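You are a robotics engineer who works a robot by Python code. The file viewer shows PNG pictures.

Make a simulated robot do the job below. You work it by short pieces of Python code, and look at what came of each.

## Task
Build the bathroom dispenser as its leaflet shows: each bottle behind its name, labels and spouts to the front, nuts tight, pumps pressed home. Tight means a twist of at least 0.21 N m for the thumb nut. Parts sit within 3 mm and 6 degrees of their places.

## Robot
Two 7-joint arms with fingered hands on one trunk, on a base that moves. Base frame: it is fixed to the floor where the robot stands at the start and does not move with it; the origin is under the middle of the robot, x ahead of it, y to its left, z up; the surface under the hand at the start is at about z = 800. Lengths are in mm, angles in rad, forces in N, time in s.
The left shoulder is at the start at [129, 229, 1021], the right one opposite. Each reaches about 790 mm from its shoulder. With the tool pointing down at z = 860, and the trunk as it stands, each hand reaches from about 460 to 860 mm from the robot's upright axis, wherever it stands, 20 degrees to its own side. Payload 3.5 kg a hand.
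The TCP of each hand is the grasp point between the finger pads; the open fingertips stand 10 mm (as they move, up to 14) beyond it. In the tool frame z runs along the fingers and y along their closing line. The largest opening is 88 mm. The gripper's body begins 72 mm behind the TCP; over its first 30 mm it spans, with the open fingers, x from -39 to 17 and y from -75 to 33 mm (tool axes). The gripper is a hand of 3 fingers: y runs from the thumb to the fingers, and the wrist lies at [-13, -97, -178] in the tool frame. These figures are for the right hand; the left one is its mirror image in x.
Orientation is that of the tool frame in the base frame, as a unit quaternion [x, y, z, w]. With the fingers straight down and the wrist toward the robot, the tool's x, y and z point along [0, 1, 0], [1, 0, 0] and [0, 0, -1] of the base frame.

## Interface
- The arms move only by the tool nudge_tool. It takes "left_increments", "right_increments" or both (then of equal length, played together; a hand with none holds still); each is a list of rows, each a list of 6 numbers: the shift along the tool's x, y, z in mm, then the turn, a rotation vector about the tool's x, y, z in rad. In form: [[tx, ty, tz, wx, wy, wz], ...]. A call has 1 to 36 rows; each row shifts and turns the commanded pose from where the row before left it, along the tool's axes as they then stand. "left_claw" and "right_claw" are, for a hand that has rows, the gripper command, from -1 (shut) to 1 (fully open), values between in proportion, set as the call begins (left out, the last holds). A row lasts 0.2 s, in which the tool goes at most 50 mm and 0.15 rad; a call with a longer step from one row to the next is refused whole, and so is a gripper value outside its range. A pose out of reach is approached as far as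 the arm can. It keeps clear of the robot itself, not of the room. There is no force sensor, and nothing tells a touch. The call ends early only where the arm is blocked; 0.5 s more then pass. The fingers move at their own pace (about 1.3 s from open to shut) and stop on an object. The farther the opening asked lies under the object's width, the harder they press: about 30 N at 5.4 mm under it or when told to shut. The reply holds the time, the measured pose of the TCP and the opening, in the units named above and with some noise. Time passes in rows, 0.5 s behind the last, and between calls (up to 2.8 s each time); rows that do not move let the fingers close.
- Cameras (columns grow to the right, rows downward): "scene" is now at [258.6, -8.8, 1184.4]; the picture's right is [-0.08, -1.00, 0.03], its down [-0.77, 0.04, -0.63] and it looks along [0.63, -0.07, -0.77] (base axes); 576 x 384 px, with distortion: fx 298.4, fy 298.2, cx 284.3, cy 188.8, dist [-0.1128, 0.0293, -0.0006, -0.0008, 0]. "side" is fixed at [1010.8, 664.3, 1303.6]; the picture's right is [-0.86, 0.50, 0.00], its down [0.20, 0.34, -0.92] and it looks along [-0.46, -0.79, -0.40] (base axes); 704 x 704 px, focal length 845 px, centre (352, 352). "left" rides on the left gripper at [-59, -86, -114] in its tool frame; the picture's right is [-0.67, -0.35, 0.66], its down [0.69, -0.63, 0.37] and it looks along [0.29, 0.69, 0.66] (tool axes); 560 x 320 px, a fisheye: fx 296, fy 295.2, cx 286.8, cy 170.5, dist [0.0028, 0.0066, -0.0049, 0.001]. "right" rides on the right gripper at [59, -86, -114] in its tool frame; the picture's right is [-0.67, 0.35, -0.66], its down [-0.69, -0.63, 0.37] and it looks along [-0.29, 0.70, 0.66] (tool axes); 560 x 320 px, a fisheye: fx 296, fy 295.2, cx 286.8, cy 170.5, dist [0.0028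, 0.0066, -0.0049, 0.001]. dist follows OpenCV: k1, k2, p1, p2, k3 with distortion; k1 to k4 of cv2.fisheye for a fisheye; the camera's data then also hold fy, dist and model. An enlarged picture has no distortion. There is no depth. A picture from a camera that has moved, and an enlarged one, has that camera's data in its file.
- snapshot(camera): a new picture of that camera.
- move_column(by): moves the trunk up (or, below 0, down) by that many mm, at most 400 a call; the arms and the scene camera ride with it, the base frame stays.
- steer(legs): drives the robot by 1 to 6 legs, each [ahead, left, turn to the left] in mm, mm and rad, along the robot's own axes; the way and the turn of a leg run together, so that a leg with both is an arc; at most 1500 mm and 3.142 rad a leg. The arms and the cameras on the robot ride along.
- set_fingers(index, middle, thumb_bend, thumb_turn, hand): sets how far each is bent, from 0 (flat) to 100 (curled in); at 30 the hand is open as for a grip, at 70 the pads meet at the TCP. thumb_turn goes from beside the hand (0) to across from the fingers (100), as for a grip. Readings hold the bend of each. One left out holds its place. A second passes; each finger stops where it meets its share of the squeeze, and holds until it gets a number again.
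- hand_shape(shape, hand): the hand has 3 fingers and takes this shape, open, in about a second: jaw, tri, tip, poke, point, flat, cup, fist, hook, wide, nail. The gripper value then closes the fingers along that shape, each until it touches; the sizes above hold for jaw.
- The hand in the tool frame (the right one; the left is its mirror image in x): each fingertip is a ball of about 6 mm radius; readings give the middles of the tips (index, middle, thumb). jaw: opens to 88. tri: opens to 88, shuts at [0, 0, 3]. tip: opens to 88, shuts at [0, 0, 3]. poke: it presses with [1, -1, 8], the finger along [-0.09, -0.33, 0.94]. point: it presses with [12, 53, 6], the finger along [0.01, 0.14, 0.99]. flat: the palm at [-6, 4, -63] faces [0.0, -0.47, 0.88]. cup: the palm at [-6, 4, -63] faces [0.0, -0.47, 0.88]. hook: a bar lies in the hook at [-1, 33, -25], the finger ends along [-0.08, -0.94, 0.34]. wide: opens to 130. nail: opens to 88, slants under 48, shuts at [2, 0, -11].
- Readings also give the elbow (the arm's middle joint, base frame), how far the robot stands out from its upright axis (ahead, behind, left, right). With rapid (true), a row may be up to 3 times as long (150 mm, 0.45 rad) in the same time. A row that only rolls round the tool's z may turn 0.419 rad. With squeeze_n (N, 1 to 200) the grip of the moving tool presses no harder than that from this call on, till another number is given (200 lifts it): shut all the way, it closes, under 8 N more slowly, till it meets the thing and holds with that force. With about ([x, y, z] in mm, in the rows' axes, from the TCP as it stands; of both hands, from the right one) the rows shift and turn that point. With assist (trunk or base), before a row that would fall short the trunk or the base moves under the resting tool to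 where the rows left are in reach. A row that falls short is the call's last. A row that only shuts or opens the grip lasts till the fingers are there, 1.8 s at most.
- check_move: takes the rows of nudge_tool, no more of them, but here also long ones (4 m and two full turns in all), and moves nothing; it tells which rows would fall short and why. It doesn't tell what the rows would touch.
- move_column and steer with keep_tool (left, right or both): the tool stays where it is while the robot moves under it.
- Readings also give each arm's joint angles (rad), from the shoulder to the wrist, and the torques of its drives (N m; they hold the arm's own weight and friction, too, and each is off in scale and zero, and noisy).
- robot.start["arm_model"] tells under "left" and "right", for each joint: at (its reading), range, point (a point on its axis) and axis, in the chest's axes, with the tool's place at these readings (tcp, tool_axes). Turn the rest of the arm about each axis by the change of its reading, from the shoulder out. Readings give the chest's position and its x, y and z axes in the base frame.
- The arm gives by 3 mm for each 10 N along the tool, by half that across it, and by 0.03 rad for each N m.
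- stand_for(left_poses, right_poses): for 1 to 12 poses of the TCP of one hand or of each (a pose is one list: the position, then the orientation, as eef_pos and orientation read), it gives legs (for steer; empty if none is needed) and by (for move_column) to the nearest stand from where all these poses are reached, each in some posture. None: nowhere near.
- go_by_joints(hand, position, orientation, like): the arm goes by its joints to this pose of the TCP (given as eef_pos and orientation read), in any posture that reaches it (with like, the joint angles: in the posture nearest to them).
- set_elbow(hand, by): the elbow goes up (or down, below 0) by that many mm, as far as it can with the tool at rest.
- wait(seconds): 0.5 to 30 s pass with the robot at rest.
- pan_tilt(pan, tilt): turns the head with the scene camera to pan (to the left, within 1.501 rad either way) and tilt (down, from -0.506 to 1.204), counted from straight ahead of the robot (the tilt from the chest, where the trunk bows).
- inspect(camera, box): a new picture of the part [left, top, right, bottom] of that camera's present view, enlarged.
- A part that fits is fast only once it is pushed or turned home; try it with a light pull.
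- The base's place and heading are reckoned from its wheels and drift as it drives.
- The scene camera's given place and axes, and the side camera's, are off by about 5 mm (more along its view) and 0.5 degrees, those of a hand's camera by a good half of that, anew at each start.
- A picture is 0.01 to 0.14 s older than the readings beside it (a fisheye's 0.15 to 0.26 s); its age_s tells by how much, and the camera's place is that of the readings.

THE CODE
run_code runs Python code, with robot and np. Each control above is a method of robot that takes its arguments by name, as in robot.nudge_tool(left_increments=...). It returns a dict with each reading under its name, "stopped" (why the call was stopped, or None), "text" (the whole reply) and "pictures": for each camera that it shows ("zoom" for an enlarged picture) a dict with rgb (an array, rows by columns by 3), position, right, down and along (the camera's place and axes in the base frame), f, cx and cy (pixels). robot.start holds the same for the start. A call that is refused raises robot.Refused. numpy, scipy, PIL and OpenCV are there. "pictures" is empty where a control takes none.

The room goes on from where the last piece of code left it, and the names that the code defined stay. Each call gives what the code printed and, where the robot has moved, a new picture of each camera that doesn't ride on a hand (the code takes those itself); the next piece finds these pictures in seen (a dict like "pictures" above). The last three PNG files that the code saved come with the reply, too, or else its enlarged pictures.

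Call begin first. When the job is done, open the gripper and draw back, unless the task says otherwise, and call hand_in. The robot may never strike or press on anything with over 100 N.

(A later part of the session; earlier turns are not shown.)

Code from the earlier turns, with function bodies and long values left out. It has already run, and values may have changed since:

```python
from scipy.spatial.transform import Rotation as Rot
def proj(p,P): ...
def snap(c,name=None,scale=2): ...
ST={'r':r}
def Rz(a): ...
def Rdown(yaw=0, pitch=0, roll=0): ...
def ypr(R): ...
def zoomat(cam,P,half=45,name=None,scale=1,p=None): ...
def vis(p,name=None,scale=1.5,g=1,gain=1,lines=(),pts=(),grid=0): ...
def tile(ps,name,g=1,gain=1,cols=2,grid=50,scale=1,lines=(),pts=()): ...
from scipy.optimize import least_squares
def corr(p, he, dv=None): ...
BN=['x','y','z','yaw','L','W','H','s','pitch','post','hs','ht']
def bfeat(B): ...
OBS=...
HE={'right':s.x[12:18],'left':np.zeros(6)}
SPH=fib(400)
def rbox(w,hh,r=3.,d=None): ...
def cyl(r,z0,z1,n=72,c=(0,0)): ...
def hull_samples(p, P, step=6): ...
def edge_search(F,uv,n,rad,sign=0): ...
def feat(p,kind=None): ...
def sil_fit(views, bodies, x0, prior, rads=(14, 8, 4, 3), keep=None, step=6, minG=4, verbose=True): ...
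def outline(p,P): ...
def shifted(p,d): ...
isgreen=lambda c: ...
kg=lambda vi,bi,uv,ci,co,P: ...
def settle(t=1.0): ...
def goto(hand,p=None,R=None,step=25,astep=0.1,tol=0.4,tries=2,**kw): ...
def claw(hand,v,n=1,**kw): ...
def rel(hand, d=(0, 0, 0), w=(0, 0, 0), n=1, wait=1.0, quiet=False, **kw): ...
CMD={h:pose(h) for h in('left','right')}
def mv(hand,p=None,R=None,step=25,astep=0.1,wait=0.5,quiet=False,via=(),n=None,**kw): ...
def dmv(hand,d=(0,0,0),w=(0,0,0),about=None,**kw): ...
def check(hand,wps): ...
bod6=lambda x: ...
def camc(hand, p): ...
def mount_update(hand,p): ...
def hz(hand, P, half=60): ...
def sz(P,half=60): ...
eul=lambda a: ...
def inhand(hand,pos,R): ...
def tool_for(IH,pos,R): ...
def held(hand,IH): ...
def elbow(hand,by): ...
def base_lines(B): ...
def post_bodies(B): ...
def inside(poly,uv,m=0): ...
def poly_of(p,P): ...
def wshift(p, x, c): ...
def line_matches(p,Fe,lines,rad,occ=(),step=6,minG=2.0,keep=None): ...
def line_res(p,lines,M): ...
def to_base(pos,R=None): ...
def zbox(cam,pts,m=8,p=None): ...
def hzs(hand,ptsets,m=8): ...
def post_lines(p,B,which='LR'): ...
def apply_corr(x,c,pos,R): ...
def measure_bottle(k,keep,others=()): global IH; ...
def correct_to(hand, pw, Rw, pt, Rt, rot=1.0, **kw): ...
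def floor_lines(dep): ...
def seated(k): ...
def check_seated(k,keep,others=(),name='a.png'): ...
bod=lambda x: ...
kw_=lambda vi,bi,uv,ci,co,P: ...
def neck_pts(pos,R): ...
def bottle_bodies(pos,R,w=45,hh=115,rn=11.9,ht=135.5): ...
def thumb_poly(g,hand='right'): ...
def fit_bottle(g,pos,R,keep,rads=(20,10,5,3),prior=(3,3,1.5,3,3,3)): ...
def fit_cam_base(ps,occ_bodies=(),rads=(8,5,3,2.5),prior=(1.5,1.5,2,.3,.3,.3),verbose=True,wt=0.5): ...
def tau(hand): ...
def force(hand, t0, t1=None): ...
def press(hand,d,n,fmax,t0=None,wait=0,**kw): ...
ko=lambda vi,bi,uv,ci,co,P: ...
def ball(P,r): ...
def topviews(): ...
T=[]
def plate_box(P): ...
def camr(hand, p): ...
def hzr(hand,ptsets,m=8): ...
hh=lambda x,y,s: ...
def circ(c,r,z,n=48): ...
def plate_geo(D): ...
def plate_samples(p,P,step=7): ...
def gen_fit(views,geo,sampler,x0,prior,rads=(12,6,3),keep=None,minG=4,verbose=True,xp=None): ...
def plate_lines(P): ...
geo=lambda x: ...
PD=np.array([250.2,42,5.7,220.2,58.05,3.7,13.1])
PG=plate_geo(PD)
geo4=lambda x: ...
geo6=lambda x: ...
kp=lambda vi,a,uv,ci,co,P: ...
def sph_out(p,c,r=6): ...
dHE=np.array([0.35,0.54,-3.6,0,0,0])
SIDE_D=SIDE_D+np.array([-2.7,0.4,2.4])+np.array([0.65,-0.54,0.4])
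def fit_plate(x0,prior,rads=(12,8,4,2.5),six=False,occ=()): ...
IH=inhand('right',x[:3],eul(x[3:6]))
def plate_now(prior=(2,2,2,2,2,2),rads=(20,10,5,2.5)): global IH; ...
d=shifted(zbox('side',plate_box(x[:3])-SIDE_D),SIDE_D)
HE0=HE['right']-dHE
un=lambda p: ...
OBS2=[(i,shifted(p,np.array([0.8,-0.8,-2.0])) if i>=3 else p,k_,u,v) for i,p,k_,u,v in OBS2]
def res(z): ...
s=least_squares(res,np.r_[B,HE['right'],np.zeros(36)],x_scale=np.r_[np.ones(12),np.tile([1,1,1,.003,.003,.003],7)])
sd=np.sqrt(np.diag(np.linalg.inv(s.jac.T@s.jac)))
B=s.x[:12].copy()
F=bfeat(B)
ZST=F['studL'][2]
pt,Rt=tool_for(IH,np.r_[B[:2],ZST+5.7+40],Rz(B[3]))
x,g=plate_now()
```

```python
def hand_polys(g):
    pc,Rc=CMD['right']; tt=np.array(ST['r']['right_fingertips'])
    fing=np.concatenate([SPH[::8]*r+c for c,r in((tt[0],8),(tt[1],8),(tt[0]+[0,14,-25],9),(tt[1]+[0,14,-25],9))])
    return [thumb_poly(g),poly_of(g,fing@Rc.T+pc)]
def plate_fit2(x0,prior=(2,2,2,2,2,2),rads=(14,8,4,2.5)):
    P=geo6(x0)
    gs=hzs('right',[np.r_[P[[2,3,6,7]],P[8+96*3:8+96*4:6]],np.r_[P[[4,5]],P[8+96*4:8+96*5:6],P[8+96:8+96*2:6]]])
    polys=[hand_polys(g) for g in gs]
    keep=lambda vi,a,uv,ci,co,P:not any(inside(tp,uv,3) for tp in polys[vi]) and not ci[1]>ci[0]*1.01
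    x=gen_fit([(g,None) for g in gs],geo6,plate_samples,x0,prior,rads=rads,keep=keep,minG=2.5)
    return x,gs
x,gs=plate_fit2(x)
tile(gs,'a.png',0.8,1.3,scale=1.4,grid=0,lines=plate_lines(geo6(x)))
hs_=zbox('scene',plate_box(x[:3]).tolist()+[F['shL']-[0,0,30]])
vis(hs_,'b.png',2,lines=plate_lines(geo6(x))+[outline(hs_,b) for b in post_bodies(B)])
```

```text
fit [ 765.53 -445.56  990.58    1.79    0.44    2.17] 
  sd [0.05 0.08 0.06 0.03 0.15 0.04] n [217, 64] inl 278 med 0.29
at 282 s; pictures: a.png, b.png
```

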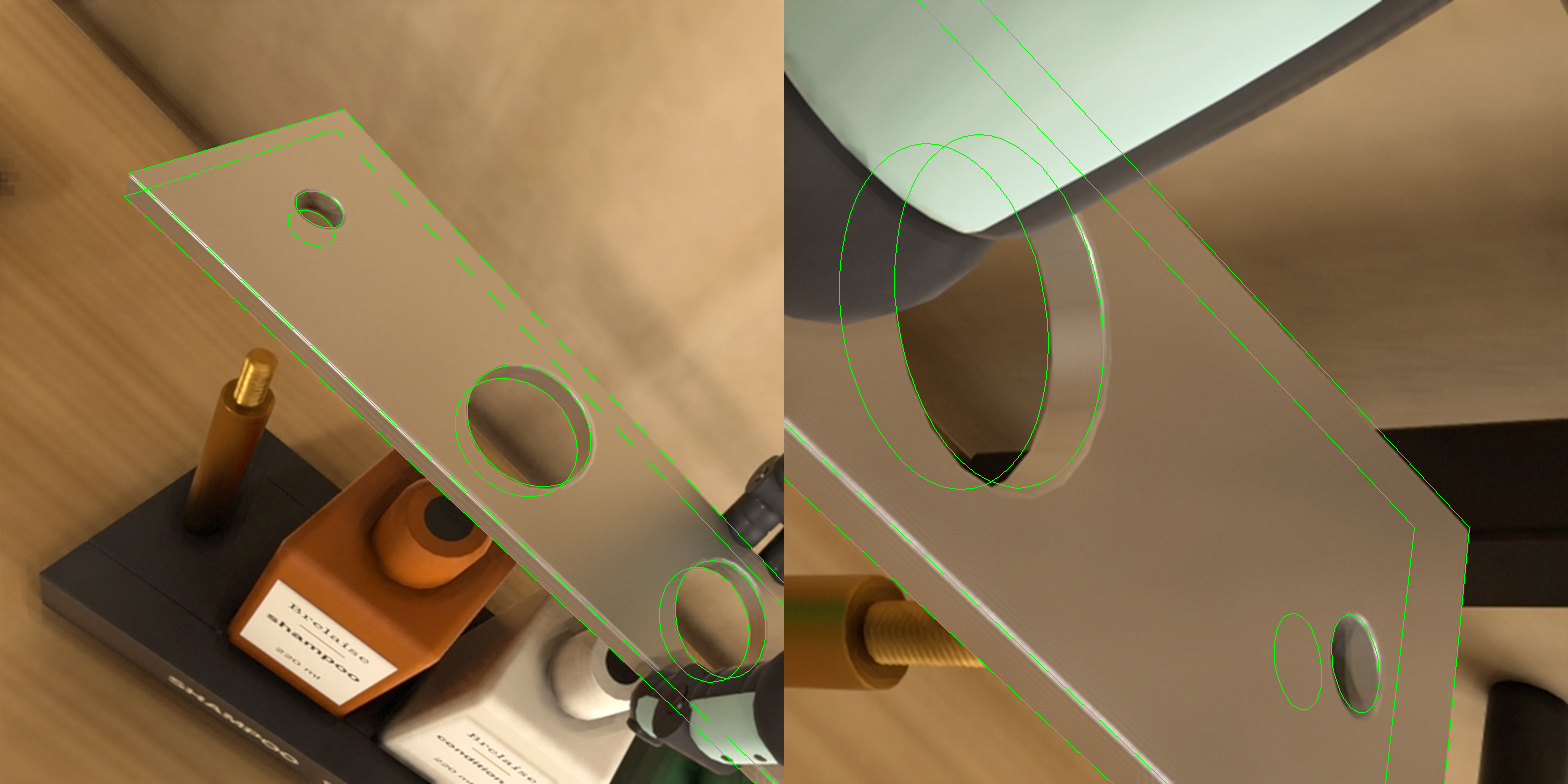

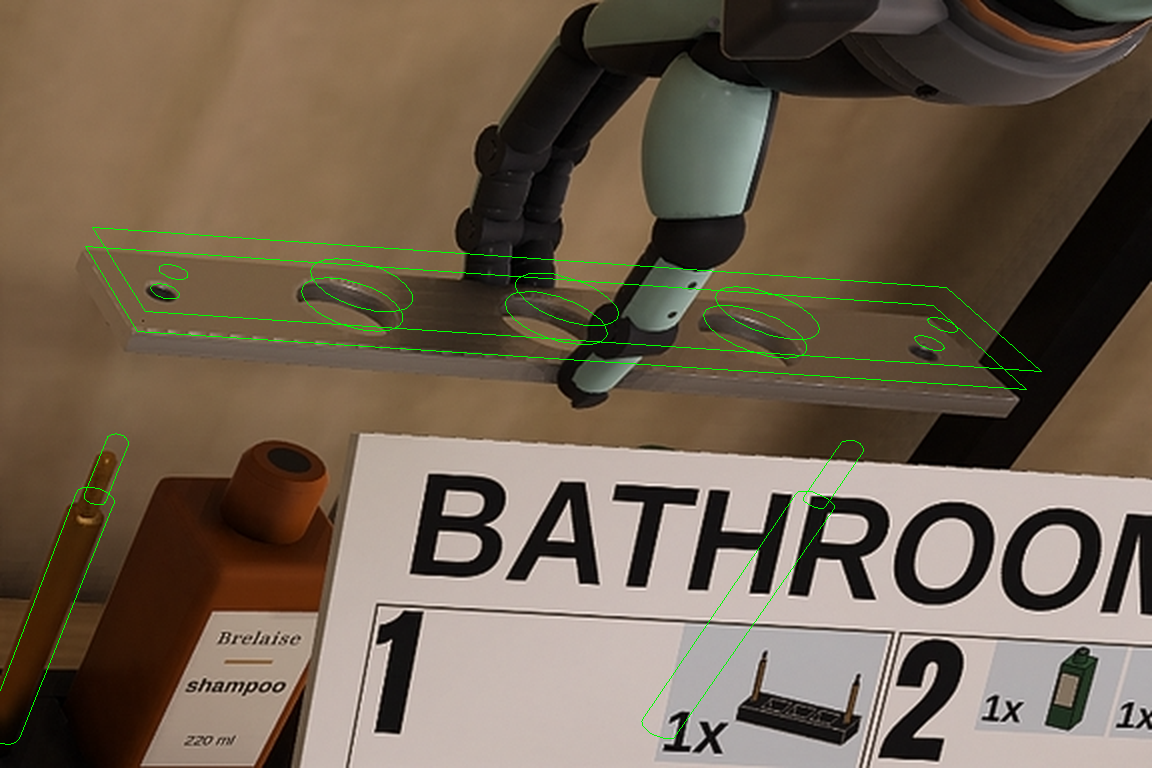

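```python
IH=inhand('right',x[:3],eul(x[3:6]))
def base_geo():
    pb=post_bodies(B);L=np.concatenate(base_lines(B)[:4]+[base_lines(B)[i] for i in(4,8,12,7)])
    idx=np.cumsum([0]+[len(b) for b in pb])
    return np.concatenate(pb+[L]),idx
def base_sampler_for(idx,occ_fn):
    def sampler(p,P):
        out=[];occ=occ_fn(p);pb=[P[idx[i]:idx[i+1]] for i in range(4)];pp=[poly_of(p,b) for b in pb]
        H,W=p['rgb'].shape[:2]
        ok=lambda uv:0<uv[0]<W and 0<uv[1]<H and not any(inside(o,uv,5) for o in occ)
        for i,b in enumerate(pb):
            if ((b-p['position'])@p['along']).min()<10: continue
            for a,c,t,uv,n in hull_samples(p,b,7):
                z=b[a][2]*(1-t)+b[c][2]*t
                if z<B[2]+40 or not ok(uv) or inside(pp[i^1],uv,4): continue
                out.append((a+idx[i],c+idx[i],t,uv,n))
        uv=proj(p,P[idx[4]:])
        for j in range(0,len(uv),2):
            d=uv[j+1]-uv[j];Ln=np.linalg.norm(d)
            if Ln>6000: continue
            n=np.array([d[1],-d[0]])/Ln
            for t in np.arange(5,Ln-5,9)/Ln:
                a=uv[j]+d*t
                if ok(a) and not any(inside(o,a,5) for o in pp): out.append((idx[4]+j,idx[4]+j+1,t,a,n))
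        return out
    return sampler
BOT=lambda:[b for k in(1,2,3) for b in bottle_bodies(*seated(k))]
def cam_vs_base(gs,occ_bodies,x0=None,rads=(14,8,4,2.5),prior=(1.5,1.5,1.5,.2,.2,.2),hand=True,verbose=True):
    P,idx=base_geo();c=np.array(gs[0]['position'])
    x0=np.zeros(6) if x0 is None else x0
    hp={id(g['rgb']):(hand_polys(g) if hand else []) for g in gs}
    occ_fn=lambda q:[poly_of(q,b) for b in occ_bodies]+hp[id(q['rgb'])]
    kb=lambda vi,a,uv,ci,co,Pt:a<idx[4] or not max(ci[2],co[2])>135
    return gen_fit([(g,(lambda x,g=g:wshift(g,x,c))) for g in gs],lambda x:P,base_sampler_for(idx,occ_fn),x0,np.array(prior)*0.5,rads=rads,keep=kb,minG=2.5,xp=np.zeros(6),verbose=verbose)
def measure_plate(x0c=None):
    global IH
    pos,R=held('right',IH)
    x,gs=plate_fit2(np.r_[pos,Rot.from_matrix(R).as_euler('ZYX',degrees=True)],rads=(14,8,4,2.5))
    IH=inhand('right',x[:3],eul(x[3:6]))
    gb=hzs('right',[np.array([F['FL'],F['BL'],F['studL'],F['p2FR']]),np.r_[ball(F['studR'],8),ball(F['shR']-[0,0,40],8)],np.r_[ball(F['studL'],8),ball(F['shL']-[0,0,30],8)]])
    xc=cam_vs_base(gb,[geo6(x)[:8]]+BOT(),x0c)
    c=np.array(gb[0]['position']);pw,Rw=apply_corr(xc,c,x[:3],eul(x[3:6]))
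    for k,sg in(('L',1),('R',-1)): print(k,'hole underside - stud top',pw+Rw@[0,sg*PD[3]/2,-PD[2]]-F['stud'+k])
    print('ypr rel',to_base(pw,Rw)[1])
    tile([wshift(g,xc,c) for g in gb+[gs[1]]],'a.png',0.7,1.4,scale=1.3,grid=0,lines=plate_lines(PG@Rw.T+pw)+base_lines(B)[:4]+[outline(wshift(gb[0],xc,c),b) for b in post_bodies(B)])
    return pw,Rw,xc
pt,Rt=tool_for(IH,np.r_[B[:2],ZST+5.7+12],Rz(B[3]))
mv('right',pt+[-1,0,2],Rt,step=8)
pw,Rw,xc=measure_plate(np.array([0,0,-2,0,0,0]))
```

```text
right cmd [ 766.34 -446.33  966.89] [ 4.86 -0.02 -1.89] err [ 1.06 -0.07 -0.99] [-0.07  0.42 -0.25] gap 32.0 q [ 2.31  1.65 -2.28  1.47  1.96 -0.87  0.62] elb [ 393. -532. 1200.] clr (103, 78, 201)
fit [ 764.55 -447.76  965.16    5.37    0.37    0.65] 
  sd [0.06 0.07 0.06 0.04 0.15 0.04] n [227, 30] inl 250 med 0.33
fit [ 1.9   0.03 -1.22 -0.07  0.38 -0.21] 
  sd [0.28 0.3  0.16 0.05 0.07 0.04] n [91, 51, 62] inl 200 med 0.39
L hole underside - stud top [-3.46 -1.57 13.48]
R hole underside - stud top [ 3.24 -1.1  11.11]
ypr rel [1.76 0.75 0.62]
at 284 s; pictures: scene, side, a.png
```

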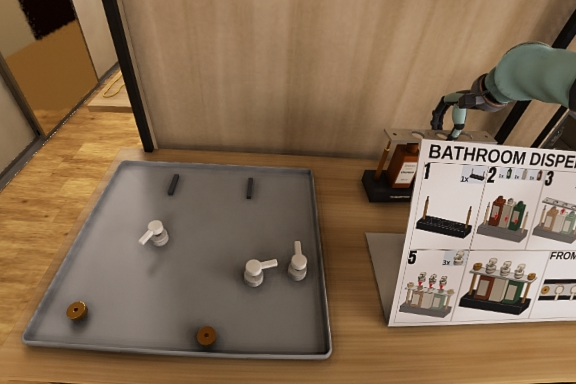

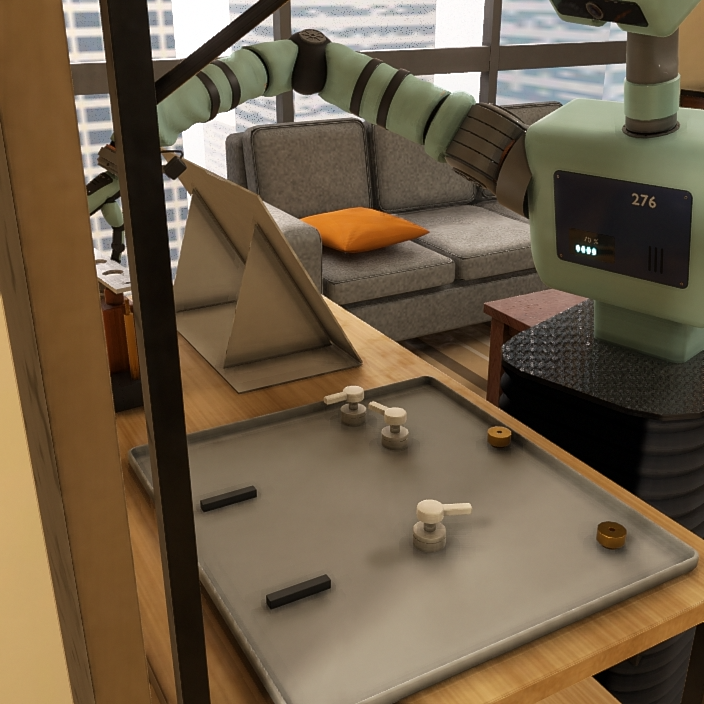

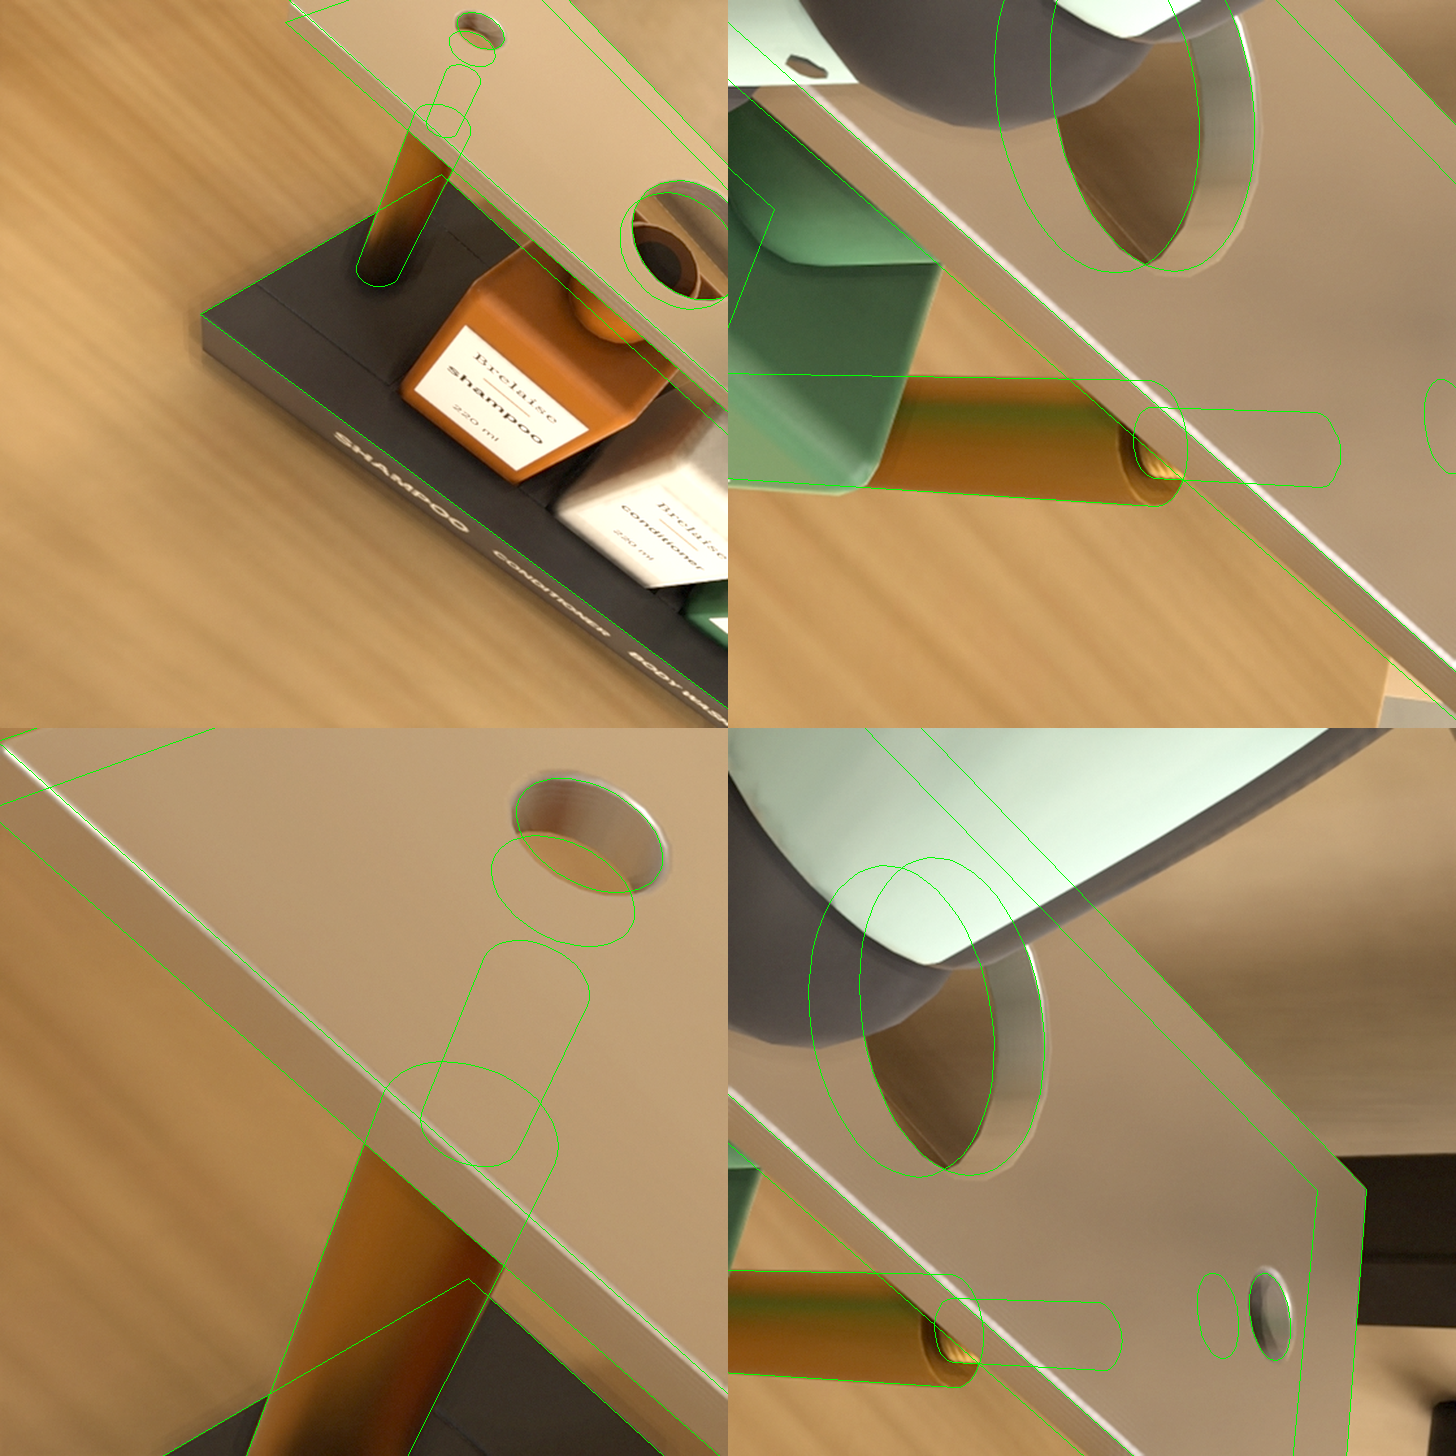

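```python
tgt=np.r_[B[:2],ZST+5.7+6]
correct_to('right',pw,Rw,tgt,Rz(B[3]),step=3,astep=0.01)
print(ST['r']['right_fingertips'])
pw,Rw,xc=measure_plate(xc)
settle(1.0)
print(ST['r']['right_fingertips'])
pw,Rw,xc=measure_plate(xc)
```

```text
right cmd [ 766.39 -444.98  960.61] [ 3.12 -0.78 -2.51] err [ 2.61  0.78 -1.01] [0.28 0.45 0.22] gap 32.0 q [ 2.24  1.66 -2.19  1.5   1.87 -0.88  0.71] elb [ 397. -532. 1190.] clr (95, 77, 208)
[[5.2, 22.2, 3.1], [-8.7, 22.9, 4.2], [0.0, -26.3, 1.6]]
fit [ 764.76 -446.33  958.8     3.72   -0.42   -0.02] 
  sd [0.05 0.07 0.06 0.03 0.15 0.04] n [224, 71] inl 293 med 0.27
fit [-0.09  0.44 -4.49 -0.04 -0.4   0.09] 
  sd [0.42 0.33 0.53 0.08 0.12 0.05] n [68, 7, 39] inl 107 med 0.08
L hole underside - stud top [-0.61  0.94  3.75]
R hole underside - stud top [0.96 1.   4.1 ]
ypr rel [ 0.41 -0.82 -0.09]
[[4.6, 22.3, 2.8], [-8.7, 22.9, 4.2], [1.9, -26.1, 2.1]]
fit [ 764.69 -446.08  958.77    3.09   -0.46   -0.02] 
  sd [0.05 0.07 0.06 0.03 0.15 0.04] n [219, 69] inl 288 med 0.26
fit [ 2.07  0.45 -2.77  0.27  0.22  0.07] 
  sd [0.44 0.38 0.56 0.09 0.13 0.05] n [89, 30, 68] inl 183 med 0.27
L hole underside - stud top [1.39 1.9  4.77]
R hole underside - stud top [0.45 1.8  3.76]
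ypr rel [-0.25 -0.25  0.26]
at 286 s; pictures: scene, side, a.png
```

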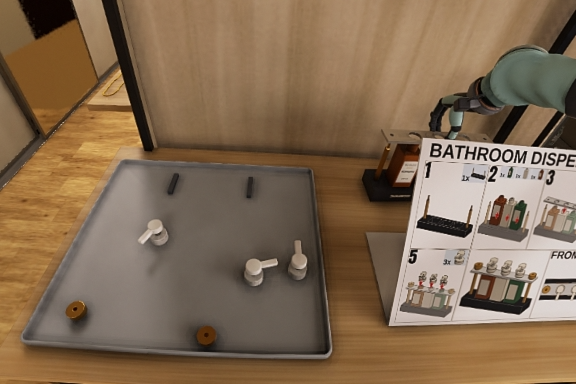

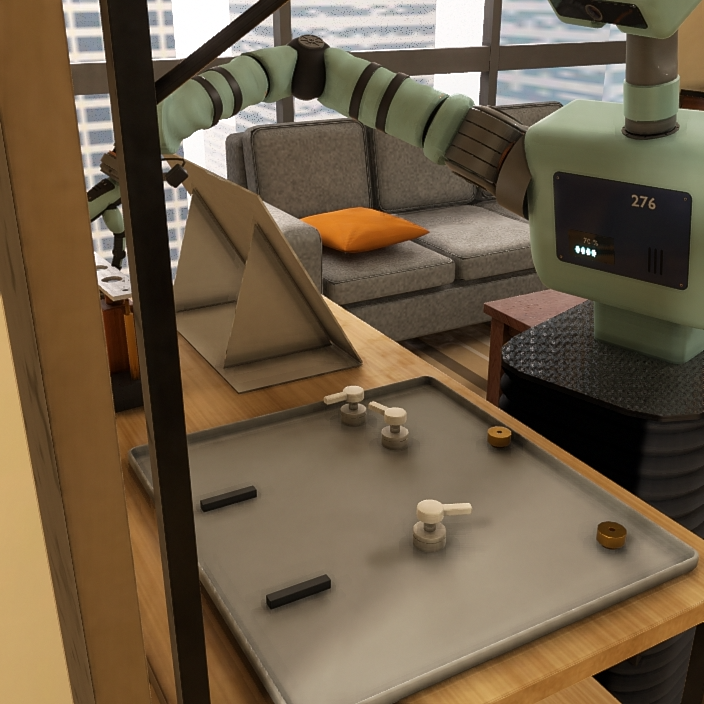

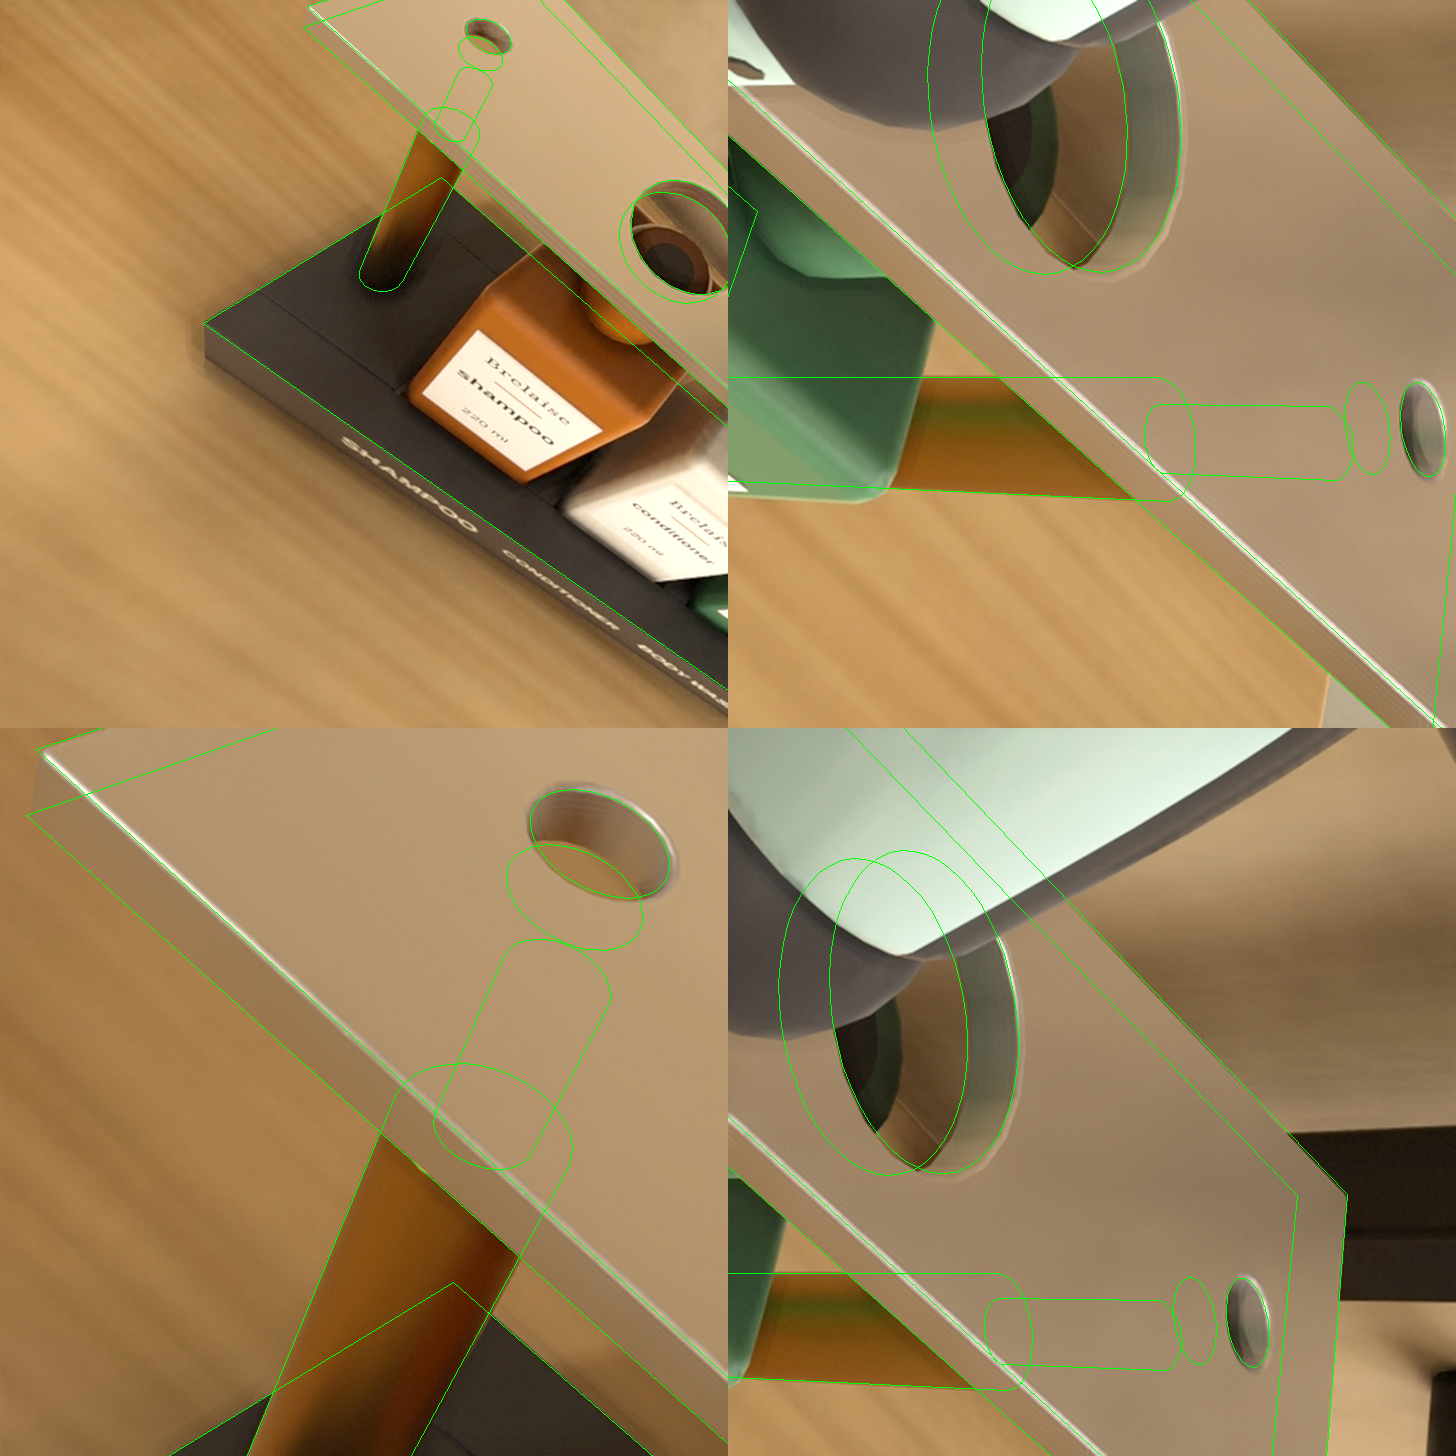

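```python
dmv('right',(-0.9,-1.8,-1),wait=1)
pw,Rw,xc=measure_plate(xc)
Pw=PG@Rw.T+pw
outs=[]
for cam,sh in(('scene',np.zeros(3)),('side',SIDE_D)):
    g=shifted(zoomat(cam,F['studL']-sh-[0,0,5],30 if cam=='scene' else 58),sh)
    P,idx=base_geo()
    smp=base_sampler_for(idx,lambda q:[poly_of(q,Pw[:8])])
    x0=np.zeros(3) if cam=='side' else np.array([0,-3,4.])
    xs=gen_fit([(g,lambda x:shifted(g,x))],lambda x:P,lambda p,P:[s_ for s_ in smp(p,P) if s_[0]<idx[2]],x0,[3,3,3],rads=(25,14,8,4,2.5),minG=2.5)
    q=shifted(g,xs);outs.append(vis(q,None,1.5,0.7,1.4,lines=plate_lines(Pw)+[outline(q,b) for b in post_bodies(B)[:2]]))
outs[0].save('b.png');outs[1].save('c.png')
```

```text
right cmd [ 765.49 -446.78  959.61] [ 3.12 -0.78 -2.51] err [ 2.11  1.58 -0.11] [0.28 0.45 0.22] gap 32.1 q [ 2.24  1.67 -2.19  1.51  1.87 -0.88  0.7 ] elb [ 396. -538. 1191.] clr (94, 76, 210)
fit [ 763.77 -447.85  957.73    2.99   -0.5    -0.09] 
  sd [0.05 0.07 0.06 0.03 0.15 0.04] n [226, 69] inl 292 med 0.26
fit [ 2.03  0.8  -2.32  0.27  0.21  0.09] 
  sd [0.48 0.42 0.6  0.1  0.14 0.05] n [92, 26, 66] inl 184 med 0.19
L hole underside - stud top [0.63 0.51 4.05]
R hole underside - stud top [-0.61  0.4   3.34]
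ypr rel [-0.33 -0.3   0.18]
fit [-0.91 -0.49  6.32] 
  sd [2.85 1.49 2.07] n [38] inl 38 med 0.27
fit [-11.84 -47.28 -18.46] 
  sd [1.15 4.45 1.67] n [83] inl 83 med 0.15
at 288 s; pictures: scene, side, a.png, b.png, c.png
```

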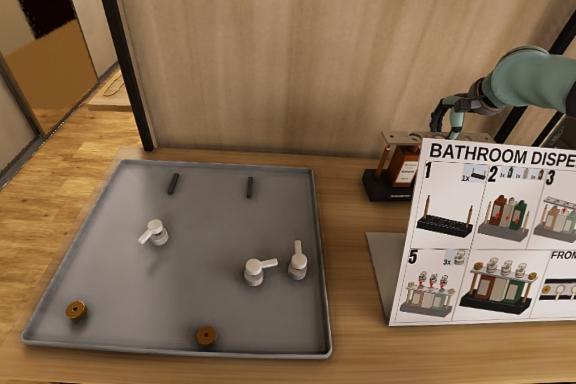

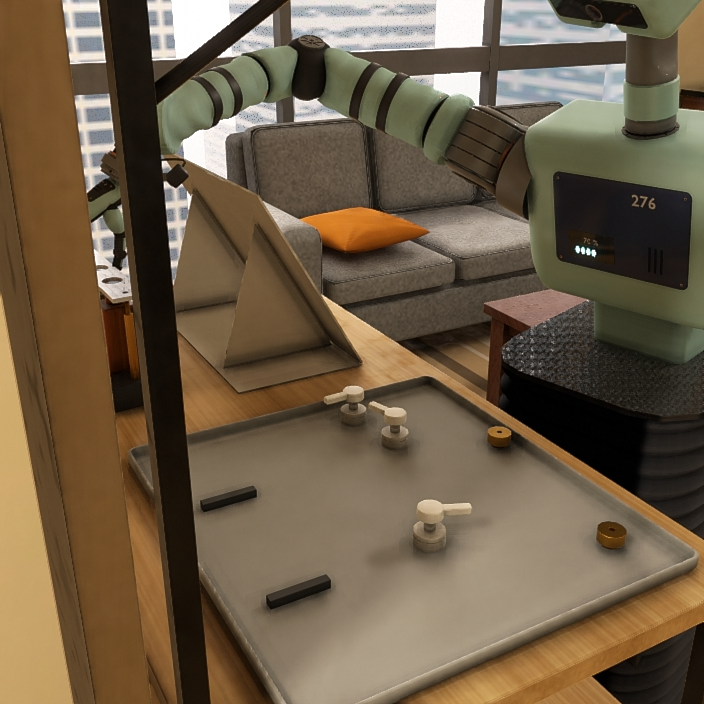

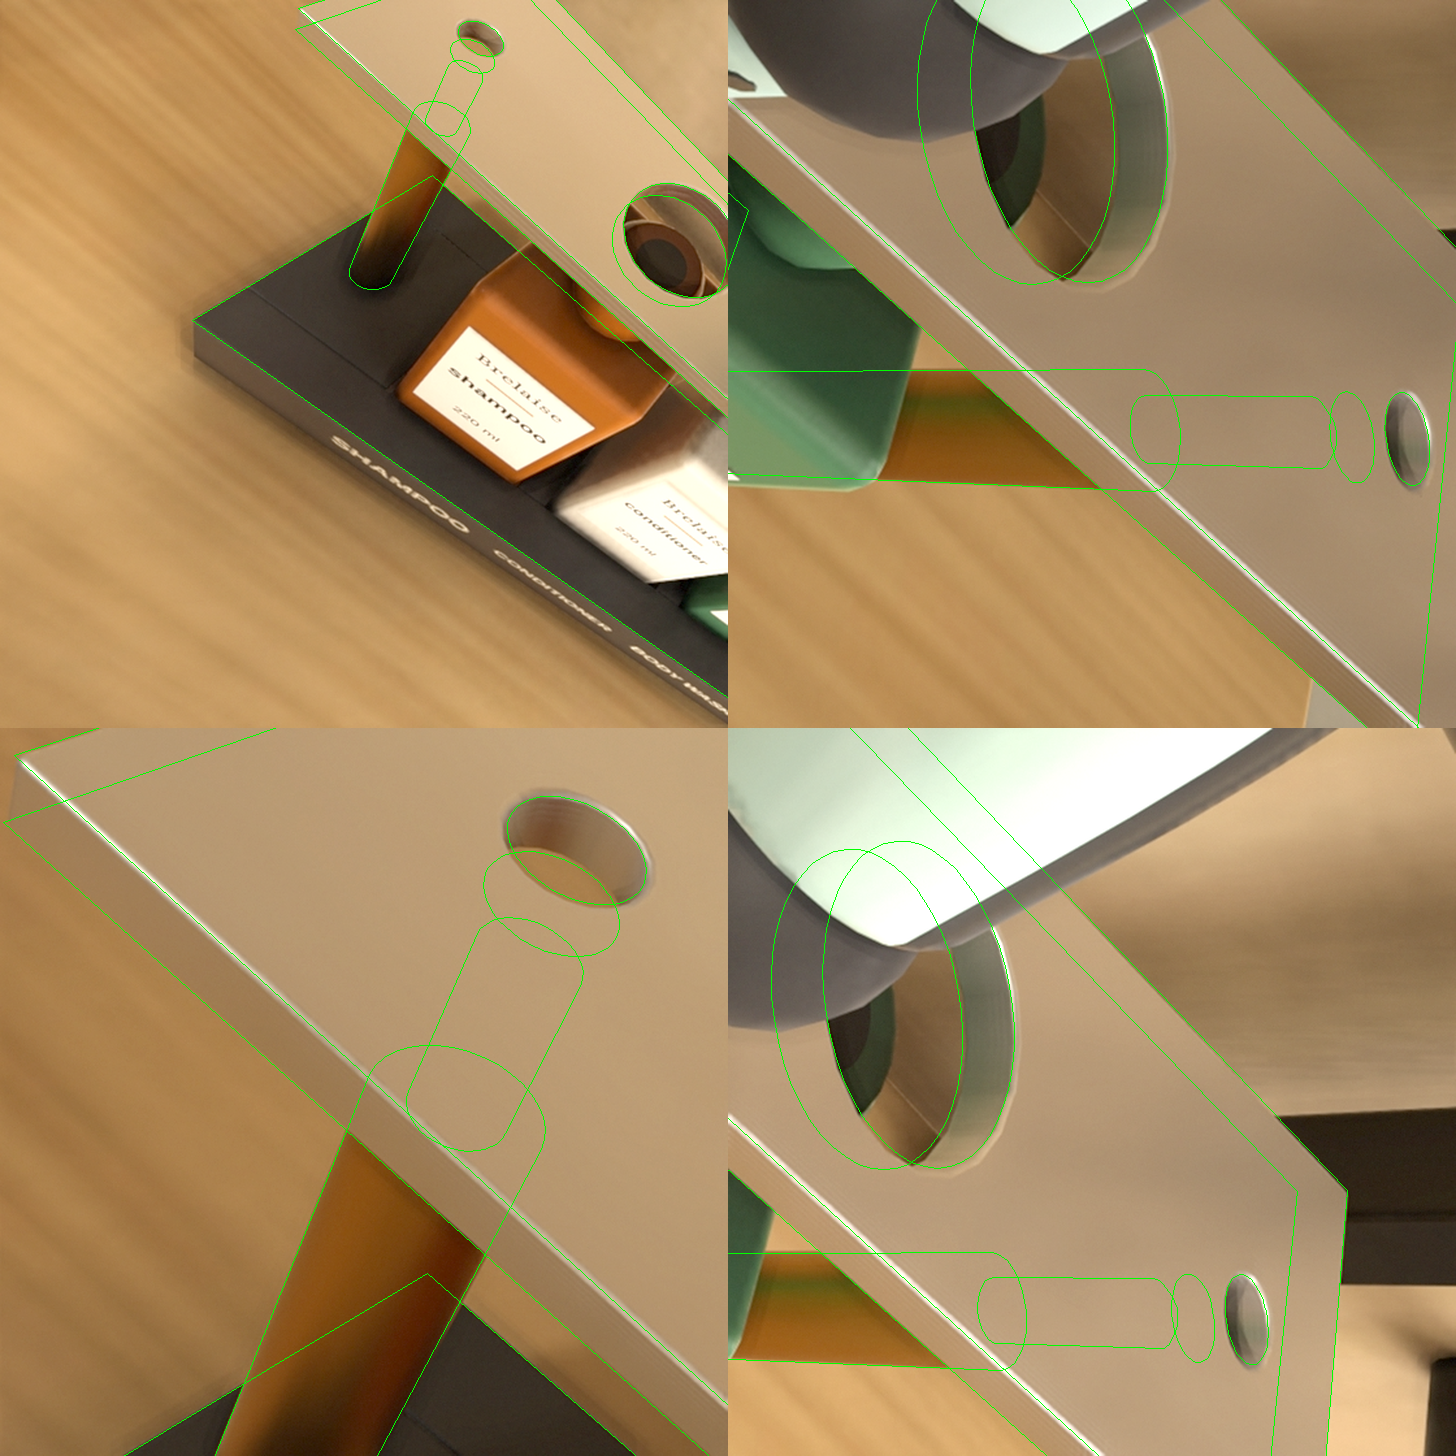

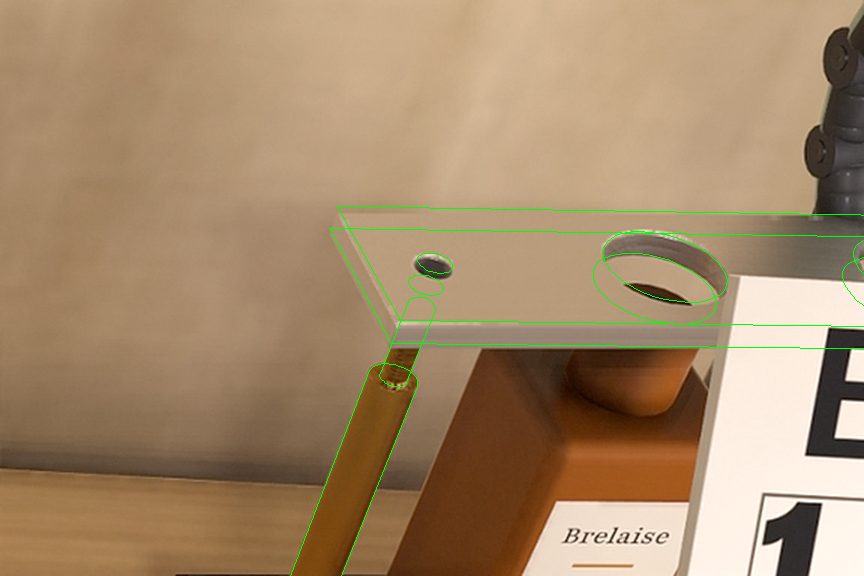

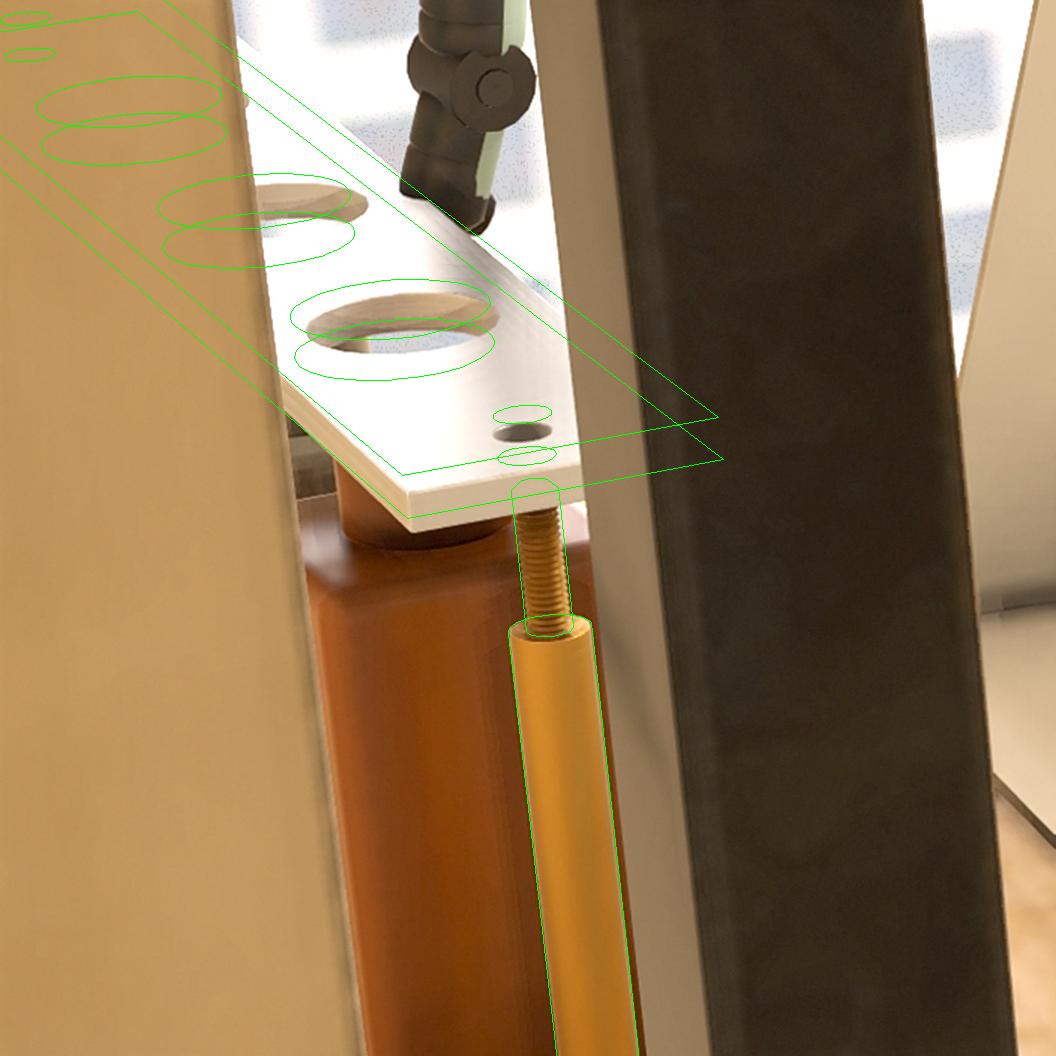

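```python
def plate_in_hand():
    pos,R=held('right',IH)
    x,gs=plate_fit2(np.r_[pos,Rot.from_matrix(R).as_euler('ZYX',degrees=True)],rads=(20,10,4,2.5))
    print('   slip',x[:3]-pos,'ypr',x[3:]); return x,gs
t0=tau('right')
dmv('right',(0,-0.4,-2),(0,0,0.15),wait=0)
hit=press('right',(0,0,-1.5),4,3,t0)
x,gs=plate_in_hand()
g=zoomat('side',F['studL']-SIDE_D-[0,0,5],58,'b.png')
g=zoomat('scene',F['studL']-[0,20,5],30,'c.png',1.5)
tile(gs,'a.png',0.8,1.3,scale=1.2,grid=0)
```

```text
right cmd [ 765.49 -447.18  957.61] [ 3.27 -0.78 -2.51] err [ 2.31  2.48 -1.61] [0.28 0.45 0.07] gap 32.1 q [ 2.23  1.67 -2.19  1.5   1.87 -0.87  0.7 ] elb [ 398. -536. 1189.] clr (93, 77, 211)
z cmd 956.1 err [ 2.51  0.08 -1.61] F [-0.3  0.  -0. ] gap 32.1 clr (92, 77, 212)
right cmd [ 765.49 -447.18  954.61] [ 3.27 -0.78 -2.51] err [ 2.91  0.38 -1.61] [0.2  0.37 0.15] gap 32.1 q [ 2.2   1.67 -2.15  1.51  1.86 -0.88  0.71] elb [ 396. -538. 1190.] clr (91, 78, 212)
z cmd 954.6 err [ 2.91  0.38 -1.61] F [-0.7 -0.1  0.7] gap 32.1 clr (91, 78, 212)
z cmd 953.1 err [ 2.51  0.48 -1.01] F [ 0.2  0.4 -0.2] gap 31.7 clr (90, 77, 213)
z cmd 951.6 err [ 1.71  1.18 -0.81] F [0.  0.2 0.2] gap 31.7 clr (89, 76, 215)
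fit [ 765.94 -448.16  945.87    3.99   -1.11   -0.98] 
  sd [0.07 0.12 0.11 0.04 0.25 0.08] n [206, 59] inl 245 med 0.35
   slip [ 2.17  0.1  -3.86] ypr [ 3.99 -1.11 -0.98]
at 291 s; pictures: scene, side, b.png, c.png, a.png
```

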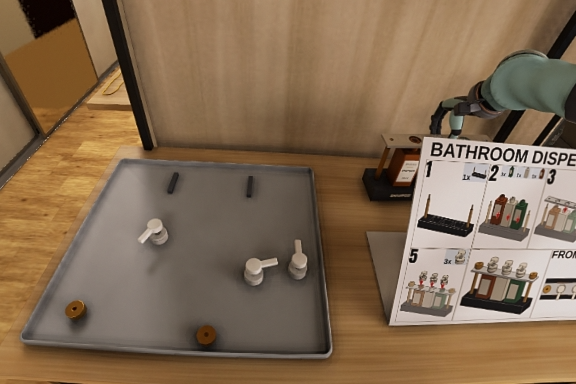

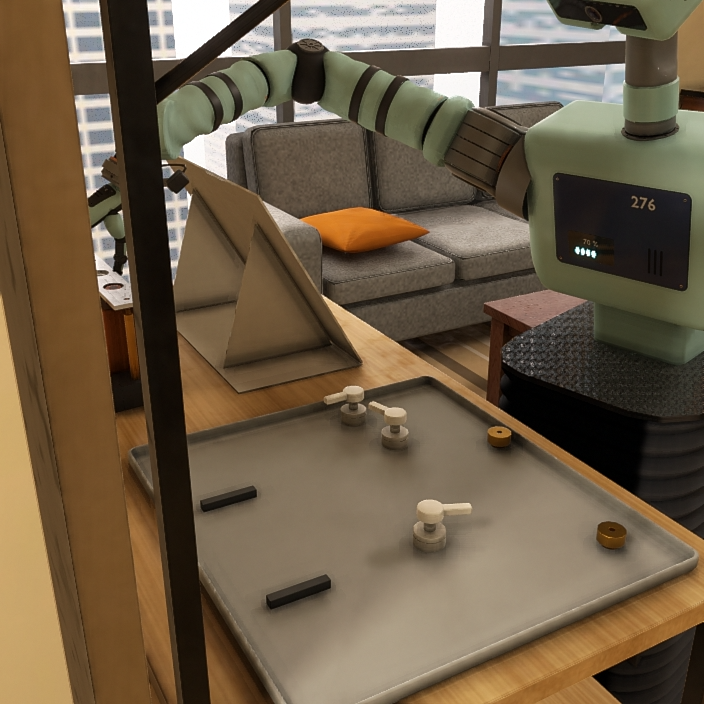

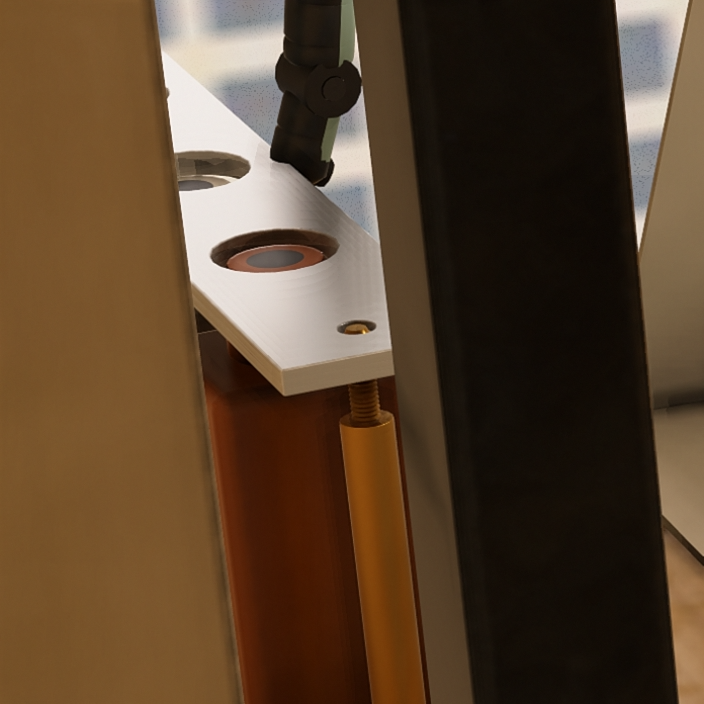

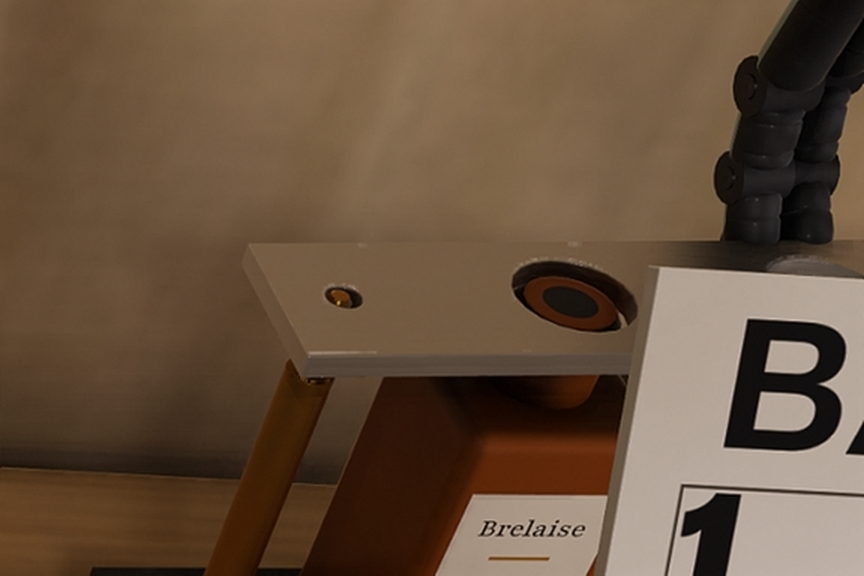

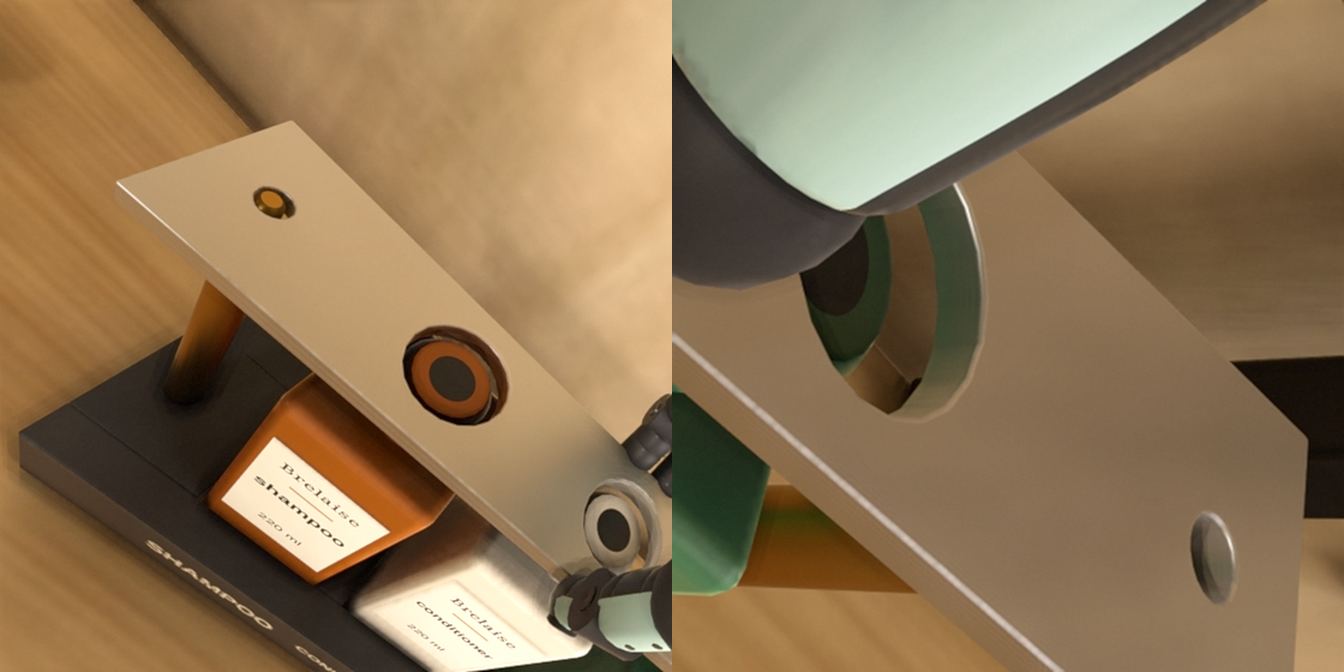

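```python
pos,R=held('right',IH)
x,gs=plate_fit2(np.r_[pos,3.3,-0.5,-1.7],prior=(1.5,1.5,1.5,2,2,2),rads=(10,6,4,2.5))
IH=inhand('right',x[:3],eul(x[3:6]))
pw,Rw,xc=measure_plate(xc)
```

```text
fit [ 763.7  -448.24  949.75    2.97   -0.37   -2.81] 
  sd [0.05 0.09 0.07 0.03 0.15 0.05] n [216, 74] inl 282 med 0.24
fit [ 763.72 -448.28  949.74    3.     -0.33   -2.77] 
  sd [0.05 0.08 0.07 0.03 0.15 0.05] n [217, 74] inl 286 med 0.23
fit [ 1.47  0.45 -0.25  0.24  0.07  0.02] 
  sd [0.38 0.38 0.58 0.1  0.11 0.04] n [74, 17, 22] inl 113 med 0.11
L hole underside - stud top [ 0.4  -0.8  -6.81]
R hole underside - stud top [-1.13 -0.71  2.9 ]
ypr rel [-0.38 -0.28 -2.53]
at 291 s; pictures: a.png
```

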